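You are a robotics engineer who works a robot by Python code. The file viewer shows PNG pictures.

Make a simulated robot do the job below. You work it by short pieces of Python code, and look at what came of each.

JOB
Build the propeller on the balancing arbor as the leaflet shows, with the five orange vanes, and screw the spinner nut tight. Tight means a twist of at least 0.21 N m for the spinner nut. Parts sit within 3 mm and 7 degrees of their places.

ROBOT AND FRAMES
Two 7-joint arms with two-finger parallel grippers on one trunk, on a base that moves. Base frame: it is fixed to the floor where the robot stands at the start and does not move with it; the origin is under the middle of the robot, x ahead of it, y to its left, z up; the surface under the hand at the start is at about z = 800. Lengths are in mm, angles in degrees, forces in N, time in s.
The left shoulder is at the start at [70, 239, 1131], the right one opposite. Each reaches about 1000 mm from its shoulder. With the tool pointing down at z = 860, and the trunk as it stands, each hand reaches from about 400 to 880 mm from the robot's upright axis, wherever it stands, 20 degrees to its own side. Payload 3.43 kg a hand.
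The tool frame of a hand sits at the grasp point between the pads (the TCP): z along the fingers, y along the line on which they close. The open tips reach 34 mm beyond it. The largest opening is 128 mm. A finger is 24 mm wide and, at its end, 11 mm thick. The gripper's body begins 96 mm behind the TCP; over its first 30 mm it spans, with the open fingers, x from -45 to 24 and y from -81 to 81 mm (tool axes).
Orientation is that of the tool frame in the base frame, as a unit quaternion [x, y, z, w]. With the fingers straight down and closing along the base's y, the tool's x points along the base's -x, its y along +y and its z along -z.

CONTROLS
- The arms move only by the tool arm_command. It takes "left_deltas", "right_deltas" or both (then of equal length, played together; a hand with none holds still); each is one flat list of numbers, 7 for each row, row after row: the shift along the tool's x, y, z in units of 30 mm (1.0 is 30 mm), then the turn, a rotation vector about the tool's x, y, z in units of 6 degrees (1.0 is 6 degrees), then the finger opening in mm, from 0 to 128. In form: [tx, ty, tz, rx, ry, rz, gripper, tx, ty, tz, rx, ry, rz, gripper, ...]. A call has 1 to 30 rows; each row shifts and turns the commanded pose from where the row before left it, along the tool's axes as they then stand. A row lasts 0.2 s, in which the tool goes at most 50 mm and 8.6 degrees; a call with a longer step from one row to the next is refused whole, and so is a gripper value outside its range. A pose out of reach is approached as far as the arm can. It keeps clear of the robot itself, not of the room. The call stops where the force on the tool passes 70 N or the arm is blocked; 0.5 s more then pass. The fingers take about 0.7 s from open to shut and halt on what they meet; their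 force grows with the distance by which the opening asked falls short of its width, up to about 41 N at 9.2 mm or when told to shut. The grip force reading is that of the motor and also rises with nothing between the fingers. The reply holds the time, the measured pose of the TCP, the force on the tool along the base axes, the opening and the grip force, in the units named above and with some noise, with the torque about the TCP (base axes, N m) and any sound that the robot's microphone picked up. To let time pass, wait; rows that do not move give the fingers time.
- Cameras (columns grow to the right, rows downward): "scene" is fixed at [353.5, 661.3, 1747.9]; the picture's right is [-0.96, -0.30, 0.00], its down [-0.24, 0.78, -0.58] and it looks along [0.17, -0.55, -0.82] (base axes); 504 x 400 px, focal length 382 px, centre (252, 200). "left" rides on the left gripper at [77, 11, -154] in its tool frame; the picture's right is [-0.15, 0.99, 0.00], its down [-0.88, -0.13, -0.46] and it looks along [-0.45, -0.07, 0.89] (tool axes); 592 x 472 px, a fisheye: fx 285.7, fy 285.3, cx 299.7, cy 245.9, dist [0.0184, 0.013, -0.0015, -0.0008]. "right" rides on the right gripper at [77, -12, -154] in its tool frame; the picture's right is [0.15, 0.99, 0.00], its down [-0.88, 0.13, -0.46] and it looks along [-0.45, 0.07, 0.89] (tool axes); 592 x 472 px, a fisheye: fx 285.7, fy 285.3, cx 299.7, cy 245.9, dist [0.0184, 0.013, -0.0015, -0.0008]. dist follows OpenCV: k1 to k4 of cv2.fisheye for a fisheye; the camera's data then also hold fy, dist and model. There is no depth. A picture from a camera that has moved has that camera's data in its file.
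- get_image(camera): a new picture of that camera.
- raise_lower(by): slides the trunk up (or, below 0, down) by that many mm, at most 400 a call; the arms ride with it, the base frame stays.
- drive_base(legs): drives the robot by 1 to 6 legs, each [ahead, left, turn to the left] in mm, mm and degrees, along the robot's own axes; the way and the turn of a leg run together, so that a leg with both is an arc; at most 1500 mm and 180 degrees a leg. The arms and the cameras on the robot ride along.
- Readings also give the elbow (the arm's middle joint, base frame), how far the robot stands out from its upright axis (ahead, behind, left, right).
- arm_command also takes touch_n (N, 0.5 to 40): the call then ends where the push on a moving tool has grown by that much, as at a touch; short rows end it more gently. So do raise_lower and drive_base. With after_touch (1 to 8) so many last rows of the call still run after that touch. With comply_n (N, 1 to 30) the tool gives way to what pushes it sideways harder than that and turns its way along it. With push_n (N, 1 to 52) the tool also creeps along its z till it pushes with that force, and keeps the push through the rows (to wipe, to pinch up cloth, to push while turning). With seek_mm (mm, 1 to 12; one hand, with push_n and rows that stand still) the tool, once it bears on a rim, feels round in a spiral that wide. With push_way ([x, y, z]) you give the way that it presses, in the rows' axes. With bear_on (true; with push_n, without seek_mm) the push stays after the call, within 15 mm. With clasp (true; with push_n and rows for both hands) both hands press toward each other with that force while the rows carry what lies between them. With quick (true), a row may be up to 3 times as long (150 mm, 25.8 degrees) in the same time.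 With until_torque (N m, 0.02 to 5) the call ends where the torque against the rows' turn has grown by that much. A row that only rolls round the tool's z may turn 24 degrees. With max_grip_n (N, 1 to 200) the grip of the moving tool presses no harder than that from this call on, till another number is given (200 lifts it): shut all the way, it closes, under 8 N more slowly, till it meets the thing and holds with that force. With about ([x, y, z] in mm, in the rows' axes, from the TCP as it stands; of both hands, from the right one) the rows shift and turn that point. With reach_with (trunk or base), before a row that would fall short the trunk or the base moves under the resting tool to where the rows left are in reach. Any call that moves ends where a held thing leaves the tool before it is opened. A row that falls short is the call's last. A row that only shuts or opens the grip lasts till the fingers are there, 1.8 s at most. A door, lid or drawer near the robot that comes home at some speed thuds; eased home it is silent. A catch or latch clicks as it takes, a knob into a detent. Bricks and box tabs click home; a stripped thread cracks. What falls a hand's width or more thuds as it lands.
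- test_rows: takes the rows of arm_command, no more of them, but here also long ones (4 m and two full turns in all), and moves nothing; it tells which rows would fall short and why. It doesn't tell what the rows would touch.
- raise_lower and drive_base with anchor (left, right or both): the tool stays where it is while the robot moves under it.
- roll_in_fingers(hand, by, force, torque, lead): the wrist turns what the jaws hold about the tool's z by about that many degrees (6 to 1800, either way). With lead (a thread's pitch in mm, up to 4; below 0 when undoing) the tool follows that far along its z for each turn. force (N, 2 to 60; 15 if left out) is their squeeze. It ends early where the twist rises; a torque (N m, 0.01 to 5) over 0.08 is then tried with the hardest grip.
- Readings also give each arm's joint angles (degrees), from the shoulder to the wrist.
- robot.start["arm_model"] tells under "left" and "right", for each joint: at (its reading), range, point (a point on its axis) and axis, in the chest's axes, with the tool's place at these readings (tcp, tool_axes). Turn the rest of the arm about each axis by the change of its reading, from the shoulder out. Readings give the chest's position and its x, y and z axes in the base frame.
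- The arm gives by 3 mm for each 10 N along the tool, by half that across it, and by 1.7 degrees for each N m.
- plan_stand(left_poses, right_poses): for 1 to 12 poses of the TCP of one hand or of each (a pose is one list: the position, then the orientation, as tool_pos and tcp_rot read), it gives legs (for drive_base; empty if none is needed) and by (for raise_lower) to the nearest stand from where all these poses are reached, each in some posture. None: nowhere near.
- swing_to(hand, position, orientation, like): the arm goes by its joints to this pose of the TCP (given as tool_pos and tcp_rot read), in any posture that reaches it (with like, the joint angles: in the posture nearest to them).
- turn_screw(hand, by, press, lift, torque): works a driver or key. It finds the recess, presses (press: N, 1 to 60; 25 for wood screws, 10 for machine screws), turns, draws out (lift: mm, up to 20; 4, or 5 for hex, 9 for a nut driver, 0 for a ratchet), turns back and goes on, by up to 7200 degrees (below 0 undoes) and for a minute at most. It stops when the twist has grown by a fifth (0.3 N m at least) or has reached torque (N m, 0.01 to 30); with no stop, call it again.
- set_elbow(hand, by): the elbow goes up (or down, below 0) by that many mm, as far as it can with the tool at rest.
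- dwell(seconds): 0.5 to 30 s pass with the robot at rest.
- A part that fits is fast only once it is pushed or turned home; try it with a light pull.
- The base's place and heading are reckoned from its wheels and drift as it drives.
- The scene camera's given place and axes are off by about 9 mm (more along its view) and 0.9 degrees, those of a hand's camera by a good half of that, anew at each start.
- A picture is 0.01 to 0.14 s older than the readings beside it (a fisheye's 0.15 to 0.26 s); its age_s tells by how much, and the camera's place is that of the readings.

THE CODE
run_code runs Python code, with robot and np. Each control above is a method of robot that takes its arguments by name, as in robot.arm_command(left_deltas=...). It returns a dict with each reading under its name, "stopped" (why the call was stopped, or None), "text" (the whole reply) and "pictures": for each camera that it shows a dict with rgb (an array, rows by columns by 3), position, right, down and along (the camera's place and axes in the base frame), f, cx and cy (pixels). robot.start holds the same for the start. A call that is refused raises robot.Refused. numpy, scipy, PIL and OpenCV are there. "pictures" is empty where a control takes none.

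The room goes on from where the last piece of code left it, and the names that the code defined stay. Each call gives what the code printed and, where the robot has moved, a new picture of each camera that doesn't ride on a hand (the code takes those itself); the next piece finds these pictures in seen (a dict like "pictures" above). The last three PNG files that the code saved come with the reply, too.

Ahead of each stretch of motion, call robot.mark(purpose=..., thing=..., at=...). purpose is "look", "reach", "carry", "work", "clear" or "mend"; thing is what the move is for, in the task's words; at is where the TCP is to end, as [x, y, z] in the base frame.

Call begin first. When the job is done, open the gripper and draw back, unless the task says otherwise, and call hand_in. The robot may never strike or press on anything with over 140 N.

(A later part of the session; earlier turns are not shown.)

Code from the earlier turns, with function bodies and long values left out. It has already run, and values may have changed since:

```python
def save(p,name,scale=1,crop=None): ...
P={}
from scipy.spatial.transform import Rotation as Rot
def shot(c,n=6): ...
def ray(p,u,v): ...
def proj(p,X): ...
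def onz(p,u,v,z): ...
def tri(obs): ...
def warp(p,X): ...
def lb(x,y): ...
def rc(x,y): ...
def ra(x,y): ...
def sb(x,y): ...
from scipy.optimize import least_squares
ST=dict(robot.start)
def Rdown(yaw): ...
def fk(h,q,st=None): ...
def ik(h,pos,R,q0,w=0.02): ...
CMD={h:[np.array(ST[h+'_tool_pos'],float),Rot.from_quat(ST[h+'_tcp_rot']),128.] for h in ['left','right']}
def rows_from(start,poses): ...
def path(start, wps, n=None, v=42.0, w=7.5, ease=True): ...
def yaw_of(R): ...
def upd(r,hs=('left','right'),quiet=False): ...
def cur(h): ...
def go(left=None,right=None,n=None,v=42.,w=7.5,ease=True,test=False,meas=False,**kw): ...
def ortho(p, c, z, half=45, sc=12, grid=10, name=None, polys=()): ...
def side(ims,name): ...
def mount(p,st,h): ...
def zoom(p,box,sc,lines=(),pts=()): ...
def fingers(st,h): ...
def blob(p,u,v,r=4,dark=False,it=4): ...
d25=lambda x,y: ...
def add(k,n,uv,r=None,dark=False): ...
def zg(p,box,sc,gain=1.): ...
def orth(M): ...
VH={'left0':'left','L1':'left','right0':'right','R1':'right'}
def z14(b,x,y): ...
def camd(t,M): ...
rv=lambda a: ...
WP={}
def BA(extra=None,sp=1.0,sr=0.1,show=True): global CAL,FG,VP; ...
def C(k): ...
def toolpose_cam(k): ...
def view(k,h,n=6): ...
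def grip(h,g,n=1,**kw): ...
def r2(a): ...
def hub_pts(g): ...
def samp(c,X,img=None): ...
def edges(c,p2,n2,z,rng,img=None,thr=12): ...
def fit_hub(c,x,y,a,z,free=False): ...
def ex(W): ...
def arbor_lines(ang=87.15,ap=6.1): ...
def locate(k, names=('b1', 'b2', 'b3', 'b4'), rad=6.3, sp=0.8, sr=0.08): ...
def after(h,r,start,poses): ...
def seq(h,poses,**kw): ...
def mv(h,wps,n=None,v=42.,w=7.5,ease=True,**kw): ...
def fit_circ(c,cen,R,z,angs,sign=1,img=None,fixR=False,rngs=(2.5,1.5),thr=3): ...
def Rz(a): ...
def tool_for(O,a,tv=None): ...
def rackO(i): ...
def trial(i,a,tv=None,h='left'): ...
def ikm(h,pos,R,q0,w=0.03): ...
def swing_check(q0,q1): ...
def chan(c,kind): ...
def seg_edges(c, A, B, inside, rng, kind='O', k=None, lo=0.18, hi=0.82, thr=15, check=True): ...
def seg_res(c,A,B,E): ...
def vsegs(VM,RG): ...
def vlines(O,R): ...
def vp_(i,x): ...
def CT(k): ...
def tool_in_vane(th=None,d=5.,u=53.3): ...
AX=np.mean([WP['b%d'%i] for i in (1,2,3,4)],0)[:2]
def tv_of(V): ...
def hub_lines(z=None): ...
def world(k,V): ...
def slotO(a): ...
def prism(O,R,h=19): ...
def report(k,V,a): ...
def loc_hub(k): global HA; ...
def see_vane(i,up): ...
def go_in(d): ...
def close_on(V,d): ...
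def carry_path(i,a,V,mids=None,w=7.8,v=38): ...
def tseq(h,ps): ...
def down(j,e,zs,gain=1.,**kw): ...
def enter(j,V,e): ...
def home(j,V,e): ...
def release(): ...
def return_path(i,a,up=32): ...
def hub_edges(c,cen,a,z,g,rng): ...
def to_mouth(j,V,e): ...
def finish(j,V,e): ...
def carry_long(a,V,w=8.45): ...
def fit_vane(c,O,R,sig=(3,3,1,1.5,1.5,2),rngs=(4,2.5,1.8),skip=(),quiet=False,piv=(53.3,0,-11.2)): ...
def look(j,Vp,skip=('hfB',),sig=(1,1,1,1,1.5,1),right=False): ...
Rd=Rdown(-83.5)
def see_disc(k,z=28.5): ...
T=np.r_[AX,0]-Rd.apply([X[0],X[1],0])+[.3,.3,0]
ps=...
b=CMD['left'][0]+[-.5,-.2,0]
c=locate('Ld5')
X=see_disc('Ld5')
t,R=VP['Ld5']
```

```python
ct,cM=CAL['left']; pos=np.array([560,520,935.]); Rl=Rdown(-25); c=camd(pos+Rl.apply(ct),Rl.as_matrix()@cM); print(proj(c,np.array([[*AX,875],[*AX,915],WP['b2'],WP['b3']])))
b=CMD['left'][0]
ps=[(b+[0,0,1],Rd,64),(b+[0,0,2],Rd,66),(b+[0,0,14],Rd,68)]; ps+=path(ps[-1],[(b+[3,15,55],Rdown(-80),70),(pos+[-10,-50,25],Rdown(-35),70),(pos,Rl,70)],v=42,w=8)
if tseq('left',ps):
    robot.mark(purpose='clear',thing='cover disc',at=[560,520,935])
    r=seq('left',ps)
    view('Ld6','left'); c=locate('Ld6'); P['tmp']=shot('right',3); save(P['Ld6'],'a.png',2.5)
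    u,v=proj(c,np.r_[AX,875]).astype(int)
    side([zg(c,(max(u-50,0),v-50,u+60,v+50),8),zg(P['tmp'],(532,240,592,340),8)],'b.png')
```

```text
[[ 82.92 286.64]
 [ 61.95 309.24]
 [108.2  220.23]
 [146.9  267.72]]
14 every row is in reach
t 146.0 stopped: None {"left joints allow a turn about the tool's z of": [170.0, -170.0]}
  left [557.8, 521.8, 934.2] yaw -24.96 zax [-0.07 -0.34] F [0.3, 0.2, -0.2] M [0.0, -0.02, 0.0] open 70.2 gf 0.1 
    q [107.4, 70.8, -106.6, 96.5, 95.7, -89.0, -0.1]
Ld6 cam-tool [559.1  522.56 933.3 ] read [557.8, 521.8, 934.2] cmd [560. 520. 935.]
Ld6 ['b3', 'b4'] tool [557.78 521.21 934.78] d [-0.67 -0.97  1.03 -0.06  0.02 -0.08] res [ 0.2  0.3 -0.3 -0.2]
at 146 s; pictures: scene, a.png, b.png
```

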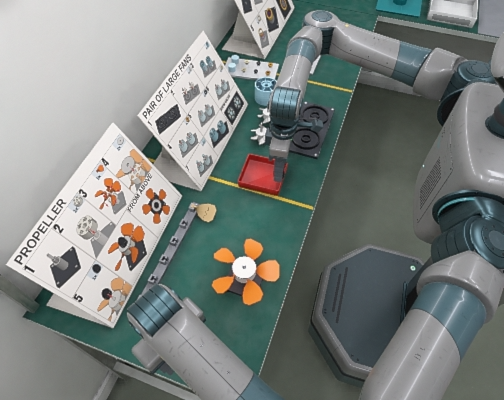

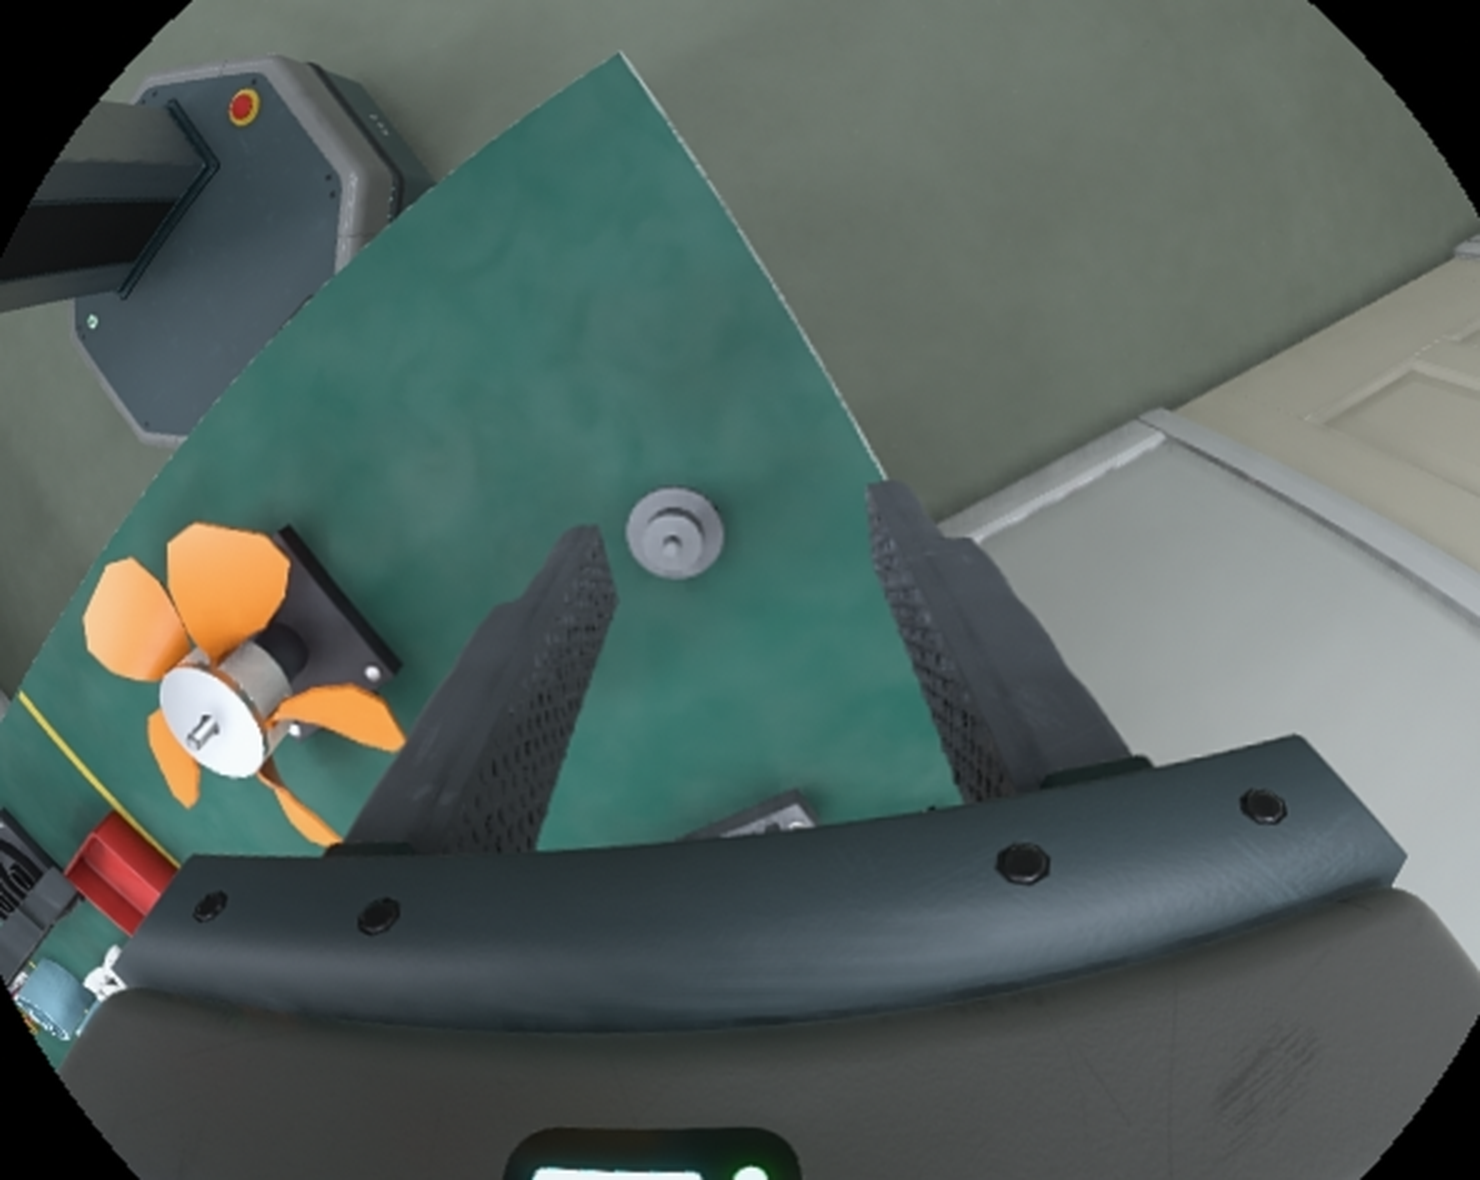

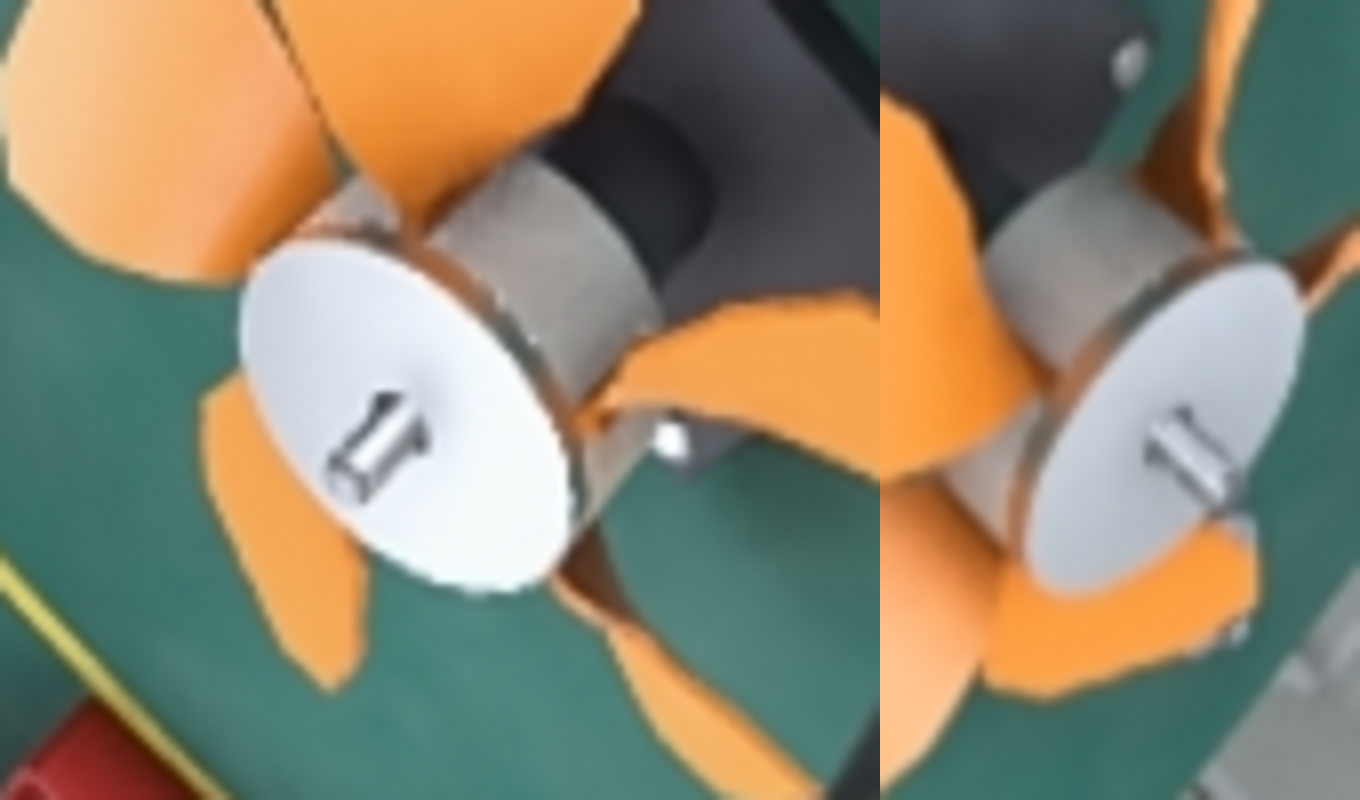

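```python
view('Rn0','right')
side([zg(P[k],(262,190,342,270),6,1.8) for k in ['R12','R13','Rn0']],'b.png')
Rn=Rdown(66); T=np.r_[AX,0]+[.2,.8,0]
ps=path(CMD['right'],[([498,60,950],Rdown(25),0),(T+[0,-25,962],Rdown(60),0),(T+[0,0,936],Rn,0)],v=42,w=8)
if tseq('right',ps):
    robot.mark(purpose='carry',thing='spinner nut',at=[501.5,280.6,928])
    r=seq('right',ps)
    view('Rn1','right'); c=locate('Rn1'); view('Ln1','left'); cl=locate('Ln1')
    u,v=proj(cl,np.r_[AX,890]).astype(int)
    side([zoom(c,(190,100,420,320),4,pts=[WP['b%d'%i] for i in (1,2,3,4)]),zg(cl,(max(u-50,0),v-50,u+50,v+50),8)],'a.png')
```

```text
Rn0 cam-tool [495.23 -35.84 905.86] read [495.3, -35.1, 905.5] cmd [495. -35. 905.]
11 every row is in reach
t 148.7 stopped: None {"right joints allow a turn about the tool's z of": [330.0, -10.0]}
  right [500.7, 282.4, 937.1] yaw 66.01 zax [0. 0.] F [0.4, 0.2, 0.0] M [-0.04, 0.01, 0.05] open 30.7 gf 40.9 
    q [92.8, -20.8, -86.1, 68.3, -88.9, 93.4, -156.9]
Rn1 cam-tool [500.52 281.42 936.2 ] read [500.7, 282.4, 937.1] cmd [501.66 281.42 936.  ]
Rn1 ['b4'] tool [500.22 279.75 936.25] d [-0.39 -2.16 -0.4  -0.04  0.01 -0.02] res [-0.  -0.1]
Ln1 cam-tool [559.24 522.47 933.3 ] read [557.9, 521.7, 934.2] cmd [560. 520. 935.]
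Ln1 ['b3', 'b4'] tool [559.71 522.21 933.92] d [ 1.14  0.12  0.17 -0.   -0.02  0.  ] res [ 0.2  0.2 -0.2 -0.2]
at 149 s; pictures: scene, b.png, a.png
```

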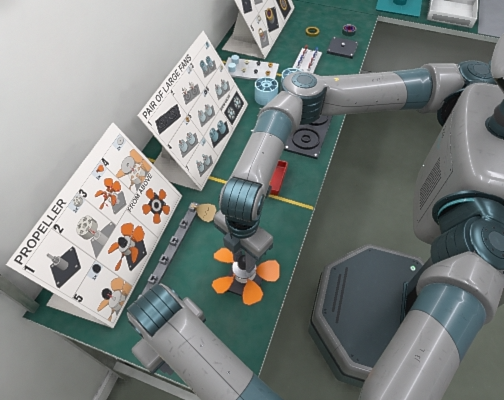

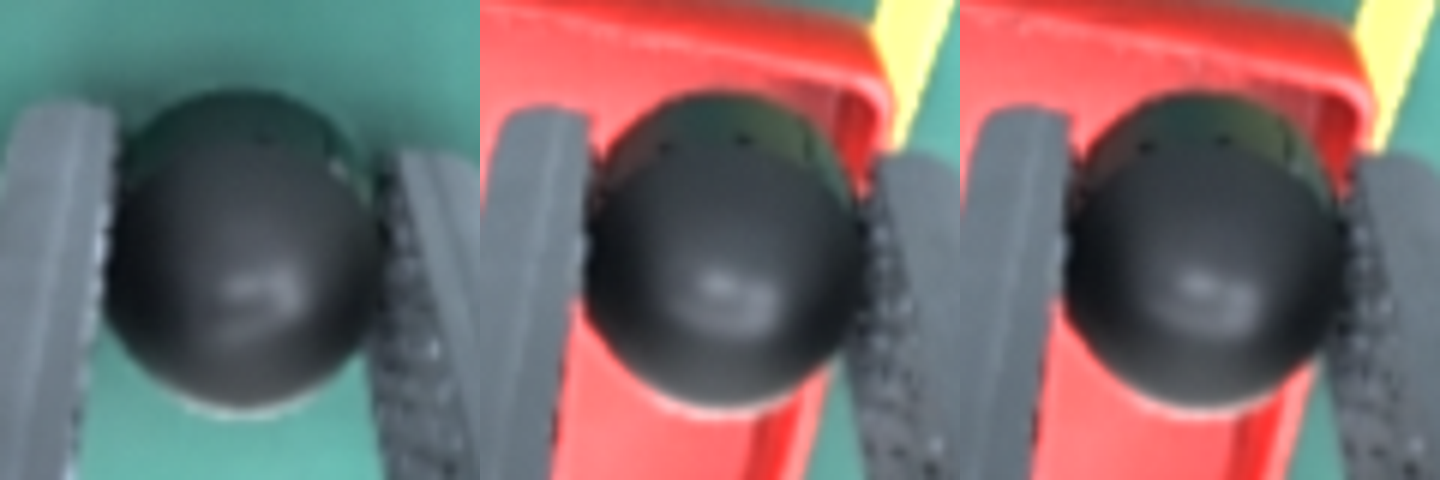

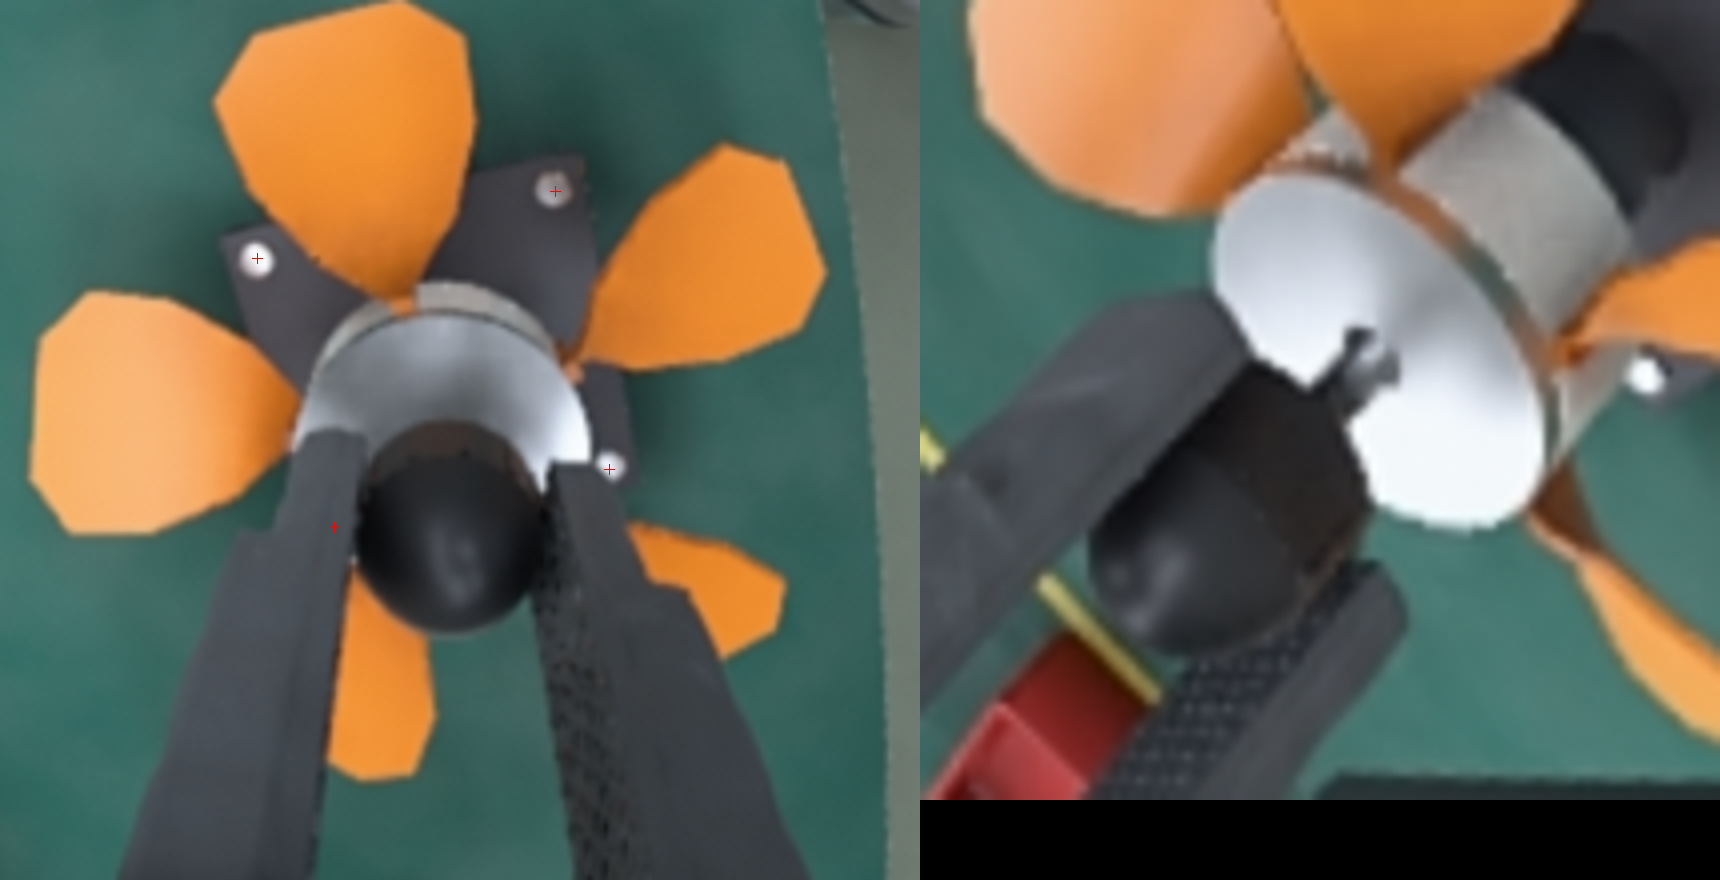

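```python
def locate2(k,names):
    VP.pop(k,None); c=C(k); t0,R0_=toolpose_cam(k); ct,cM=CAL[VH[k]]
    uv=np.array([blob(c,*proj(c,WP[n]),r=6.6*290/np.linalg.norm(WP[n]-c['position']),it=6) for n in names])
    def f(x):
        R=rv(x[3:])@R0_; return np.r_[x[:3]/.9,x[3:]/.08,(proj(camd(t0+x[:3]+R@ct,R@cM),np.array([WP[n] for n in names]))-uv).ravel()/.25]
    s=least_squares(f,np.zeros(6)); VP[k]=(t0+s.x[:3],rv(s.x[3:])@R0_); print(k,names,'tool',VP[k][0],'d',s.x,'res',np.round(s.fun[6:]*.25,1)); return C(k)
view('Rn2','right'); locate2('Rn2',['b1','b2','b4']); c=locate2('Rn2',['b1','b4'])
fit_circ(c,AX,28.9,877.7,np.arange(180,320,4),1,fixR=True,thr=10)
ct_=CT('Rn2'); xn=fit_circ(ct_,(0,0),15.57,37.4,np.arange(-50,51,4),-1,fixR=True)
t,R=VP['Rn2']; N=t+R@np.r_[xn[:2],37.4]; print('nut base',N,AX)
circ=lambda c0,r:[np.r_[c0[:2]+r2(a)@[r,0],c0[2]] for a in np.arange(0,361,10)]
u,v=proj(cl,np.r_[AX,890]).astype(int)
zoom(cl,(max(u-50,0),v-50,u+50,v+50),9,[circ(N,15.6),circ(np.r_[AX,877.7],28.7),circ(np.r_[AX,877.7],4),circ(np.r_[AX,893.6],4)]).save('a.png')
```

```text
Rn2 cam-tool [500.52 281.42 936.2 ] read [500.7, 282.4, 937.1] cmd [501.66 281.42 936.  ]
Rn2 ['b1', 'b2', 'b4'] tool [499.51 279.77 939.82] d [-1.1  -2.14  3.17  0.    0.05 -0.04] res [-0.3 -0.3  0.6  0.9 -0.3 -0.7]
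Rn2 ['b1', 'b4'] tool [499.75 279.8  937.3 ] d [-0.86 -2.11  0.65 -0.04  0.02 -0.03] res [ 0.3  0.1 -0.3 -0.2]
circle [500.68 280.46  28.9 ] n 30 mad 0.11
circle [-0.42 -0.03 15.57] n 26 mad 0.07
nut base [499.93 280.19 899.9 ] [501.46 280.62]
at 149 s; pictures: a.png
```

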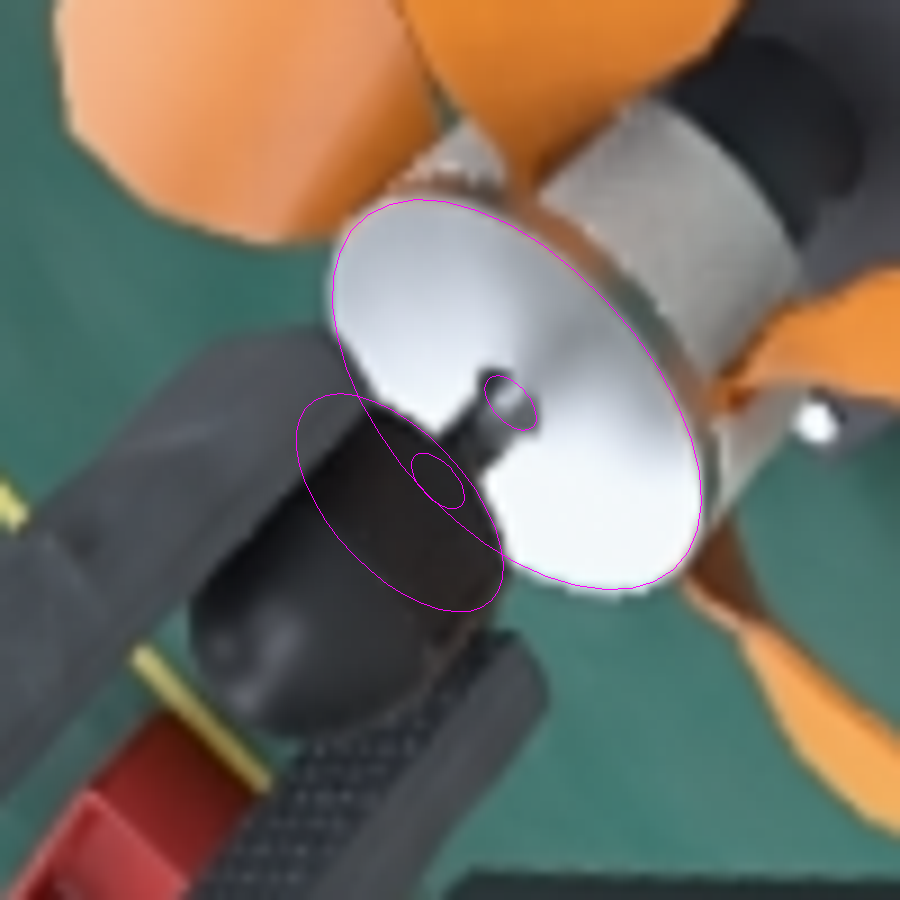

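```python
b=CMD['right'][0]+[1.1,.2,0]
r=seq('right',[(b+[0,0,-z],Rn,0) for z in (2.5,5,7,9,11,13,15,17,19)],touch_n=5)
NN=[3]
def see_nut(names=('b1','b4')):
    k='Rn%d'%NN[0]; kl='Ln%d'%NN[0]; NN[0]+=1
    view(k,'right'); c=locate2(k,list(names)) if names else locate(k); view(kl,'left'); cl=locate(kl)
    t,R=VP[k]; N=t+R@np.r_[xn[:2],37.4]; print('nut base (if held as before)',N,AX)
    u,v=proj(cl,np.r_[AX,885]).astype(int)
    side([zg(c,(190,100,420,320),4),zoom(dict(cl,rgb=cl['rgb']*1.15),(max(u-45,0),v-45,u+45,v+45),9,[circ(np.r_[AX,877.7],15.6)[2:16]])],'a.png'); return c,cl
c,cl=see_nut()
```

```text
t 150.2 stopped: stopped in row 5 (right hand): the force on the tool changed by as much as was asked; the commanded pose now lies on the row's line, as far along as the tool got {"right joints allow a turn about the tool's z of": [330.0, -10.0], 'stopped in row 5 (right hand)': "the force on the tool changed by as much as was asked; the commanded pose now lies on the row's line, as far along as the tool got"}
  right [503.3, 283.2, 931.3] yaw 66.01 zax [-0.06  0.1 ] F [-0.3, 0.2, -0.5] M [0.03, -0.02, 0.05] open 30.7 gf 41.6 
    q [92.3, -20.8, -86.5, 67.7, -89.2, 92.9, -157.4]
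Rn3 cam-tool [503.1  279.91 930.18] read [503.3, 283.2, 931.3] cmd [502.76 281.62 931.3 ]
Rn3 ['b1', 'b4'] tool [503.5  281.57 930.8 ] d [ 0.3   0.01  0.06 -0.   -0.01  0.01] res [-0.  -0.1 -0.   0.1]
Ln3 cam-tool [559.27 522.63 932.98] read [557.9, 521.9, 933.9] cmd [560. 520. 935.]
Ln3 ['b3', 'b4'] tool [559.66 522.36 933.59] d [ 1.08  0.1   0.15 -0.   -0.02  0.02] res [ 0.2  0.1 -0.1 -0.1]
nut base (if held as before) [503.66 282.02 893.4 ] [501.46 280.62]
at 150 s; pictures: scene, a.png
```

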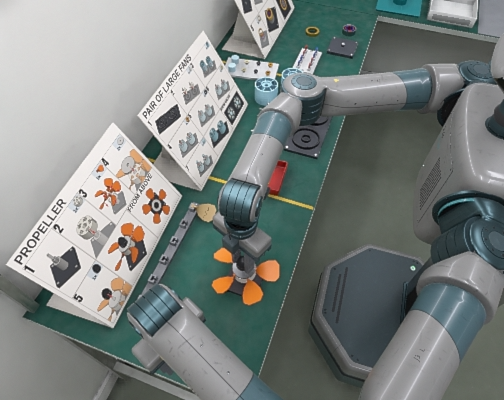

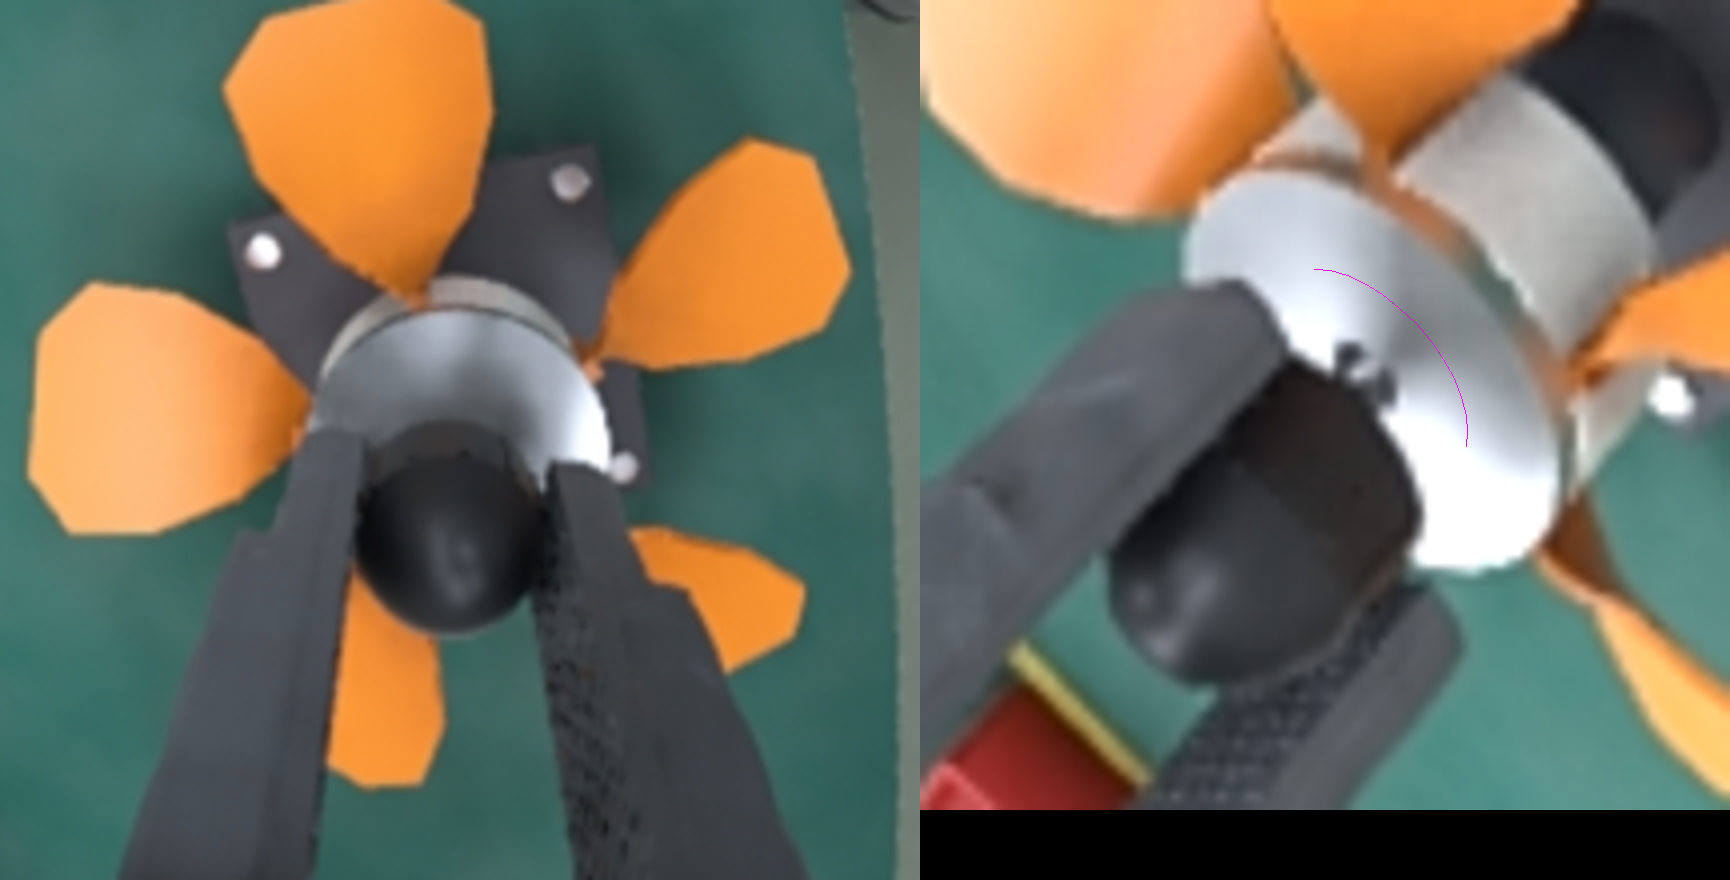

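```python
b=CMD['right'][0]+[-1.7,-1.1,0.2]
r=seq('right',[((b+CMD['right'][0])/2,Rn,0),(b,Rn,0),(b,Rn,0)])
c,cl=see_nut()
```

```text
t 150.9 stopped: None {"right joints allow a turn about the tool's z of": [330.0, -10.0]}
  right [502.2, 281.9, 930.4] yaw 66.01 zax [0.03 0.16] F [0.0, 0.6, -0.5] M [0.0, -0.03, 0.01] open 30.7 gf 40.7 
    q [92.3, -20.6, -86.6, 68.3, -89.3, 92.9, -157.0]
Rn4 cam-tool [501.06 280.   929.22] read [502.2, 281.9, 930.4] cmd [501.06 280.52 931.5 ]
Rn4 ['b1', 'b4'] tool [502.48 280.94 930.52] d [ 0.84 -0.01  0.7  -0.   -0.02  0.01] res [ 0.1 -0.1 -0.2  0.1]
Ln4 cam-tool [559.12 522.55 933.2 ] read [557.8, 521.8, 934.2] cmd [560. 520. 935.]
Ln4 ['b3', 'b4'] tool [559.44 522.12 933.97] d [ 0.98 -0.06  0.28 -0.01 -0.02 -0.  ] res [ 0.2  0.2 -0.2 -0.2]
nut base (if held as before) [502.72 281.41 893.12] [501.46 280.62]
at 151 s; pictures: scene, a.png
```

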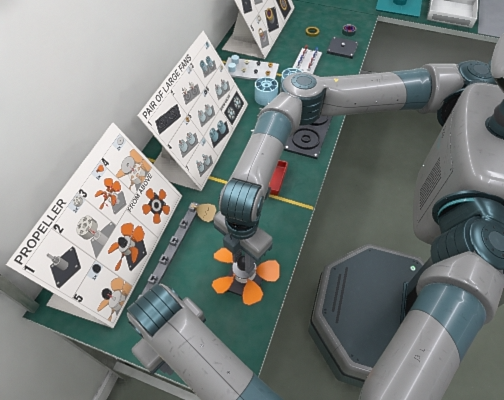

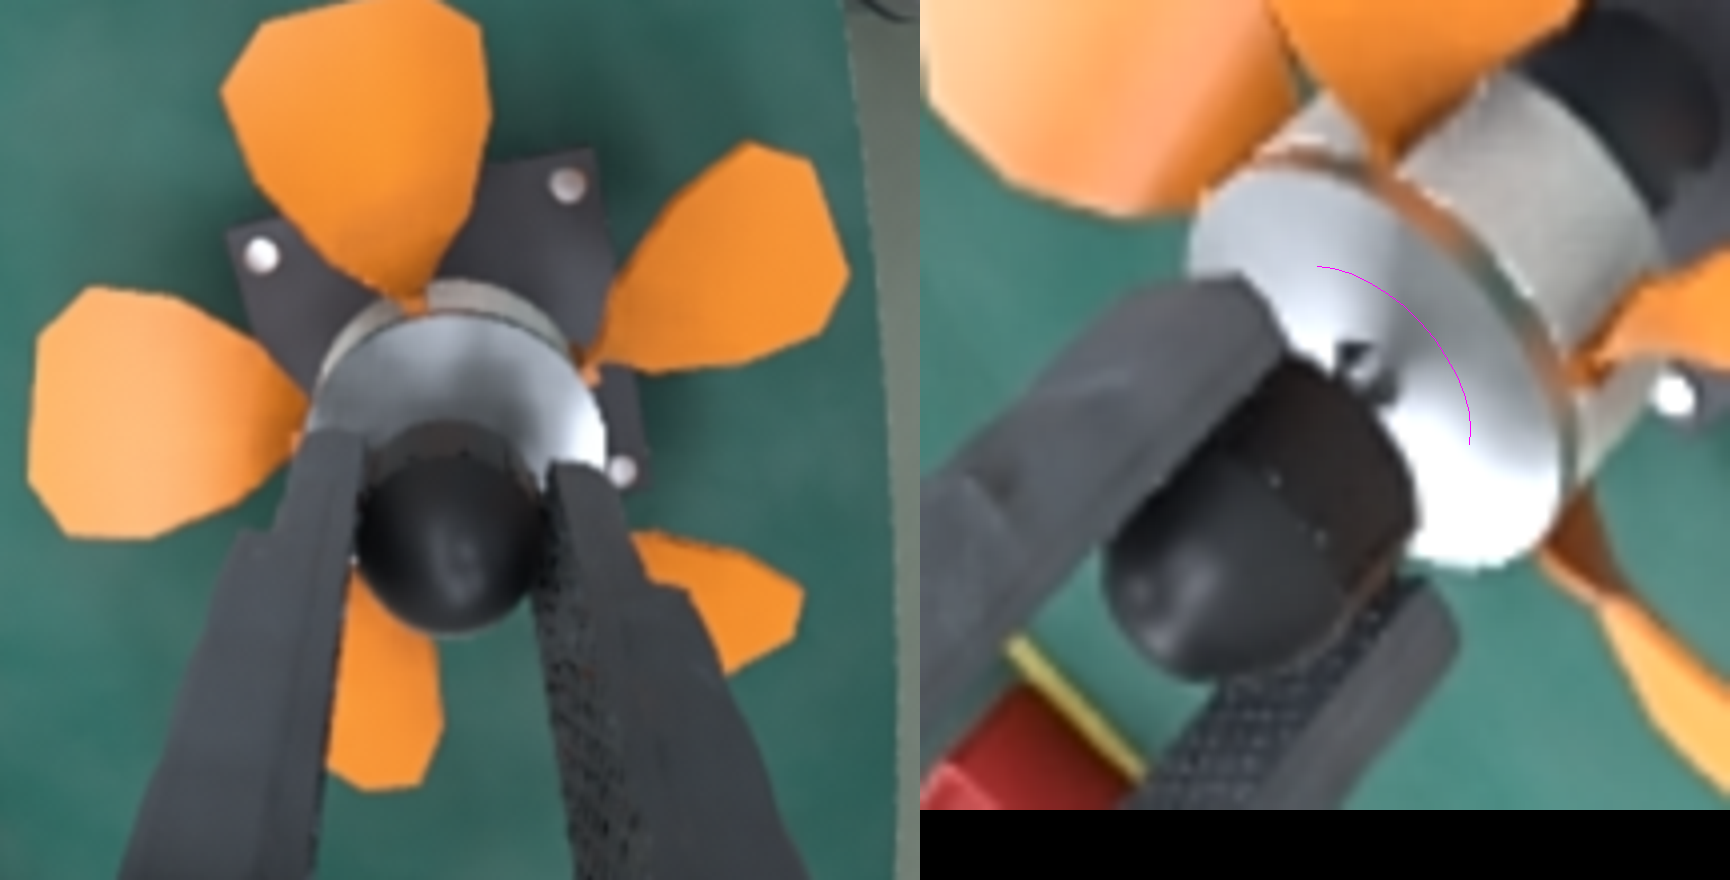

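```python
b=CMD['right'][0]+[-1.05,-.65,0]
r=seq('right',[(b+[0,0,-z],Rn,0) for z in (0,.6,1.8,3.2,5,7,9,11,13)],touch_n=5)
c,cl=see_nut()
```

```text
t 153.5 stopped: stopped in row 9 (right hand): the force on the tool changed by as much as was asked; the commanded pose now lies on the row's line, as far along as the tool got {"right joints allow a turn about the tool's z of": [330.0, -10.0], 'stopped in row 9 (right hand)': "the force on the tool changed by as much as was asked; the commanded pose now lies on the row's line, as far along as the tool got"}
  right [501.0, 280.9, 921.1] yaw 66.01 zax [0.1  0.06] F [2.5, -0.7, 0.8] M [-0.06, -0.09, 0.0] open 30.7 gf 40.7 
    q [91.6, -20.5, -87.3, 68.8, -89.8, 92.3, -156.6]
Rn5 cam-tool [499.53 278.45 920.06] read [501.0, 280.9, 921.1] cmd [500.01 279.87 921.1 ]
Rn5 ['b1', 'b4'] tool [500.99 279.61 921.28] d [ 0.73 -0.06  0.71 -0.   -0.01  0.01] res [ 0.1 -0.  -0.2  0.1]
Ln5 cam-tool [559.28 522.55 933.08] read [558.0, 521.8, 934.0] cmd [560. 520. 935.]
Ln5 ['b3', 'b4'] tool [559.61 522.17 933.83] d [ 0.97 -0.01  0.29 -0.01 -0.02 -0.01] res [ 0.2  0.2 -0.2 -0.2]
nut base (if held as before) [501.26 280.06 883.89] [501.46 280.62]
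at 153 s; pictures: scene, a.png
```

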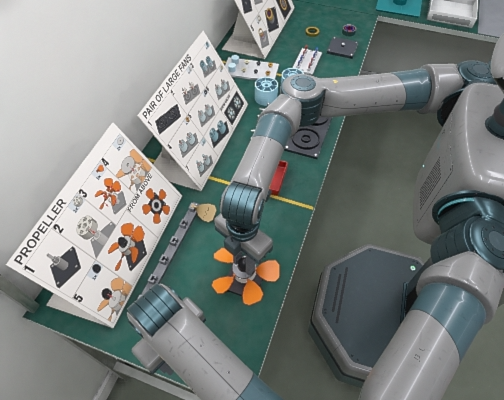

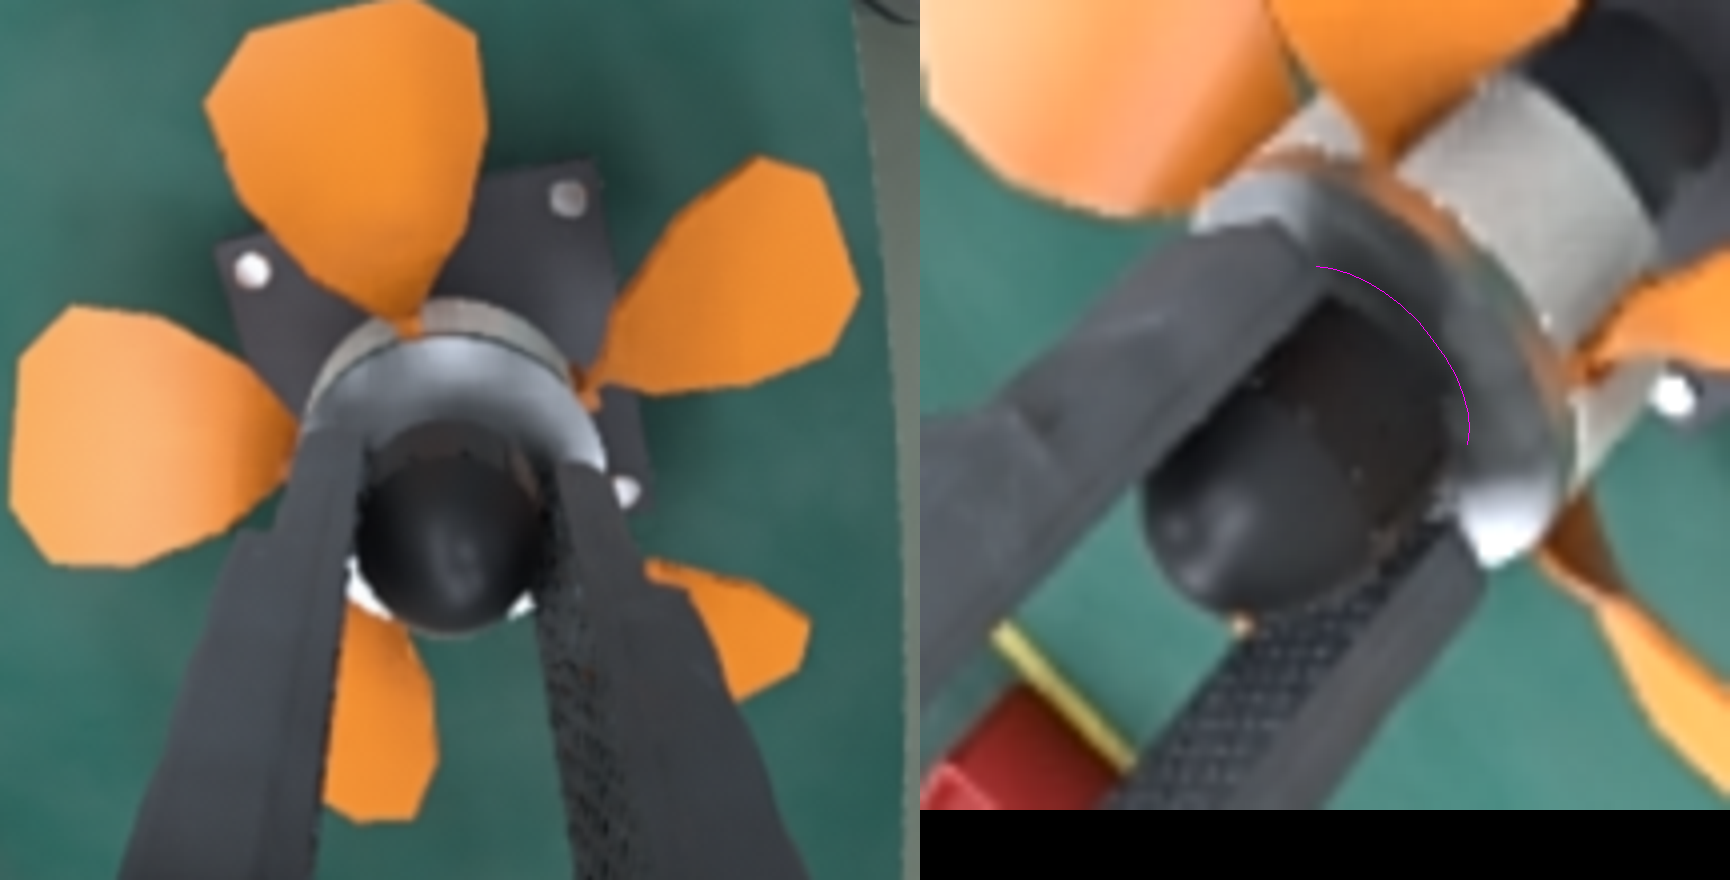

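```python
d0=Rn.inv().apply([.4,.3,0])/30
rows=[float(d0[0]),float(d0[1]),0,0,0,6/6,0]+[0,0,0,0,0,14/6,0]+[0,0,0,0,0,20/6,0]*14+[0,0,0,0,0,14/6,0]+[0,0,0,0,0,6/6,0]
t=robot.test_rows(right_deltas=rows)['text']; print(t)
if 'short' not in t:
    robot.mark(purpose='work',thing='spinner nut',at=[501.5,280.6,915])
    r=robot.arm_command(right_deltas=rows,push_n=5,until_torque=0.2); upd(r,['right']); CMD['right']=cur('right')
    c,cl=see_nut(None)
```

```text
every row is in reach
t 158.2 stopped: None {"right joints allow a turn about the tool's z of": [10.0, -330.0]}
  right [500.6, 280.7, 920.3] yaw 106.01 zax [ 0. -0.] F [2.1, -1.3, 5.1] M [0.03, -0.02, 0.05] open 30.7 gf 41.2 
    q [95.1, -20.6, -92.1, 68.4, -84.3, 88.0, 162.8]
Rn6 cam-tool [500.29 278.96 920.21] read [500.6, 280.7, 920.3] cmd [500.6 280.7 920.3]
Rn6 ['b3', 'b4'] tool [501.29 279.68 920.28] d [ 0.84 -0.14  0.02 -0.   -0.02  0.04] res [ 0.2  0.1 -0.2 -0.1]
Ln6 cam-tool [559.04 522.38 933.4 ] read [557.7, 521.7, 934.3] cmd [560. 520. 935.]
Ln6 ['b3', 'b4'] tool [559.37 521.95 934.15] d [ 1.   -0.09  0.3  -0.01 -0.02  0.  ] res [ 0.2  0.2 -0.2 -0.2]
nut base (if held as before) [501.22 280.1  882.88] [501.46 280.62]
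at 158 s; pictures: scene, a.png
```

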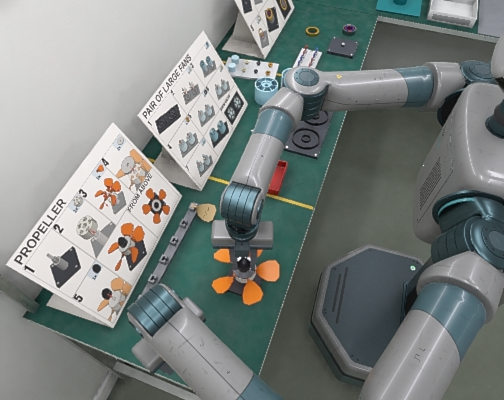

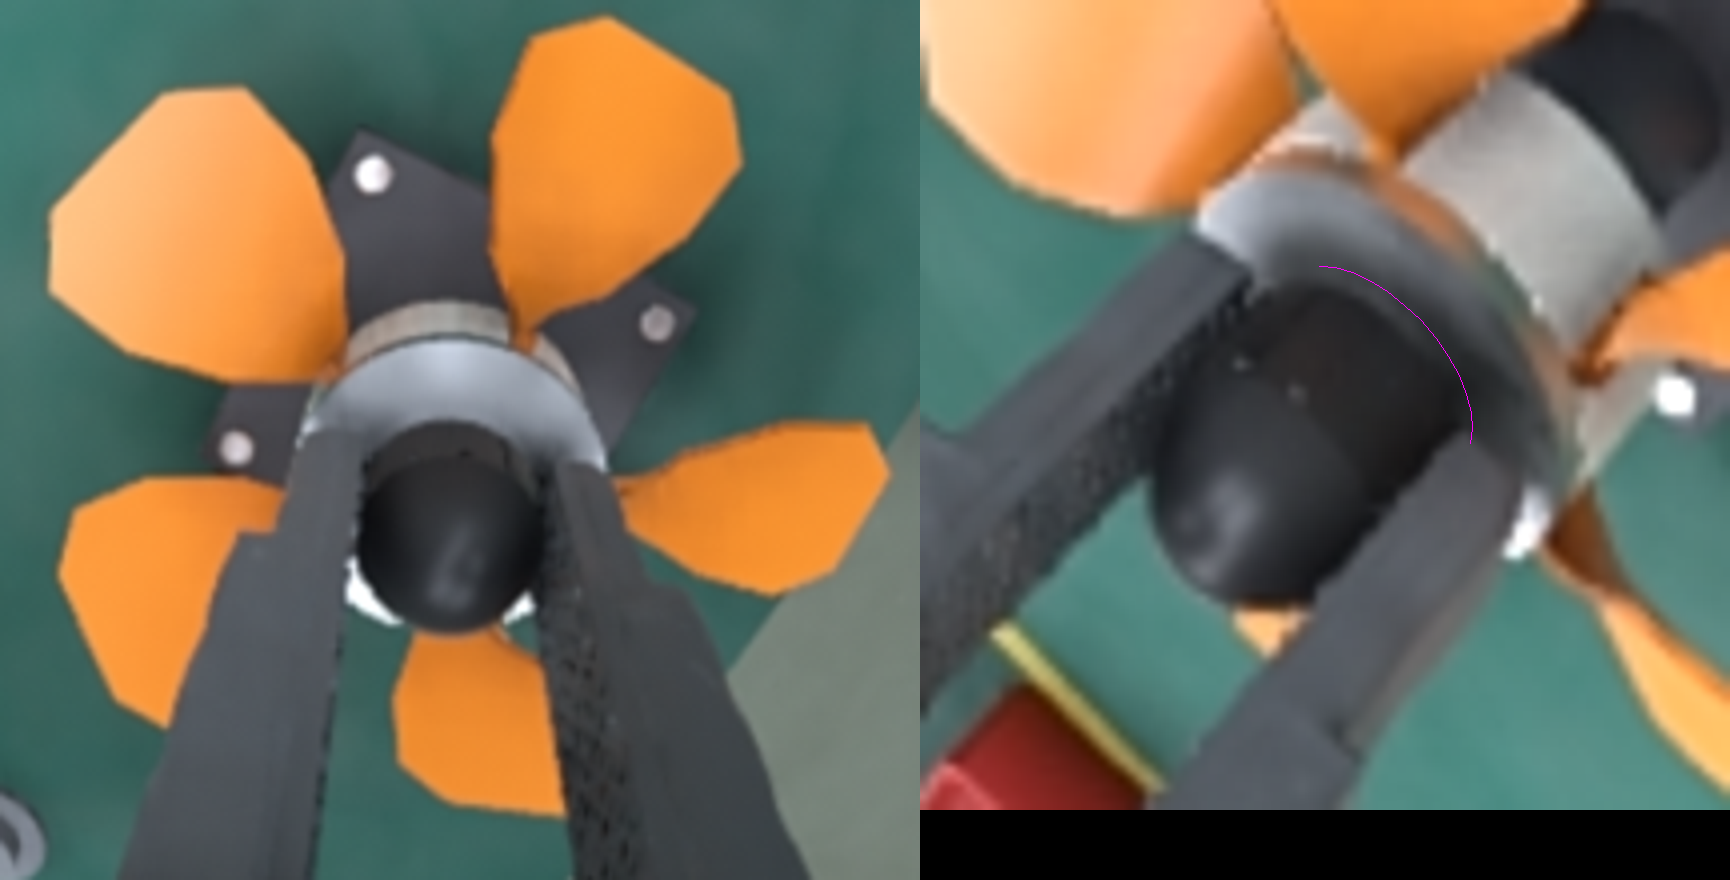

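```python
def roll(angs,g): return [float(x) for a in angs for x in (0,0,0,0,0,a/6,g)]
def rewind(shift=(0,0,0)):
    d=Rot.from_quat(ST['right_tcp_rot']).inv().apply(shift)/30
    r=robot.arm_command(right_deltas=[float(d[0]),float(d[1]),float(d[2]),0,0,0,42]+roll([-12]+[-23.6]*13+[-11.2],42)+[0,0,0,0,0,0,42]+[0,0,0,0,0,0,0]); upd(r,['right']); return r
def turn(tq=.2):
    r=robot.arm_command(right_deltas=roll([8,16]+[21]*14+[12],0),push_n=4,until_torque=tq); upd(r,['right']); CMD['right']=cur('right'); return r
r=rewind((.3,0,0))
if not r['stopped'] and 29<r['right_opening']<33:
    r=turn()
c,cl=see_nut(None)
```

```text
t 163.2 stopped: None {'left_mean force': [-0.1, -0.09, 0.01], 'right_mean force': [0.05, 0.11, -0.18], "right joints allow a turn about the tool's z of": [340.0, 0.0]}
  right [502.2, 281.8, 916.0] yaw 75.78 zax [-0.18 -0.14] F [0.7, 2.1, -0.4] M [0.04, -0.07, 0.01] open 30.7 gf 40.7 
    q [92.4, -20.7, -89.0, 68.3, -88.1, 91.0, -166.8]
t 168.0 stopped: None {"right joints allow a turn about the tool's z of": [10.0, -330.0]}
  right [501.7, 281.9, 916.0] yaw 105.69 zax [ 0.02 -0.16] F [0.3, 2.1, 4.3] M [0.05, -0.01, 0.02] open 30.7 gf 41.2 
    q [98.7, -21.0, -97.3, 68.4, -78.8, 83.4, 162.4]
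Rn7 cam-tool [500.32 280.3  916.32] read [501.7, 281.9, 916.0] cmd [501.7 281.9 916. ]
Rn7 ['b3', 'b4'] tool [501.44 280.35 916.34] d [ 0.43 -0.75  0.18 -0.01 -0.01  0.06] res [ 0.2  0.2 -0.2 -0.2]
Ln7 cam-tool [559.05 522.65 933.21] read [557.7, 521.9, 934.2] cmd [560. 520. 935.]
Ln7 ['b3', 'b4'] tool [559.24 522.2  933.99] d [ 0.86 -0.07  0.29 -0.01 -0.02  0.  ] res [ 0.2  0.2 -0.2 -0.1]
nut base (if held as before) [501.35 280.65 878.94] [501.46 280.62]
at 168 s; pictures: scene, a.png
```

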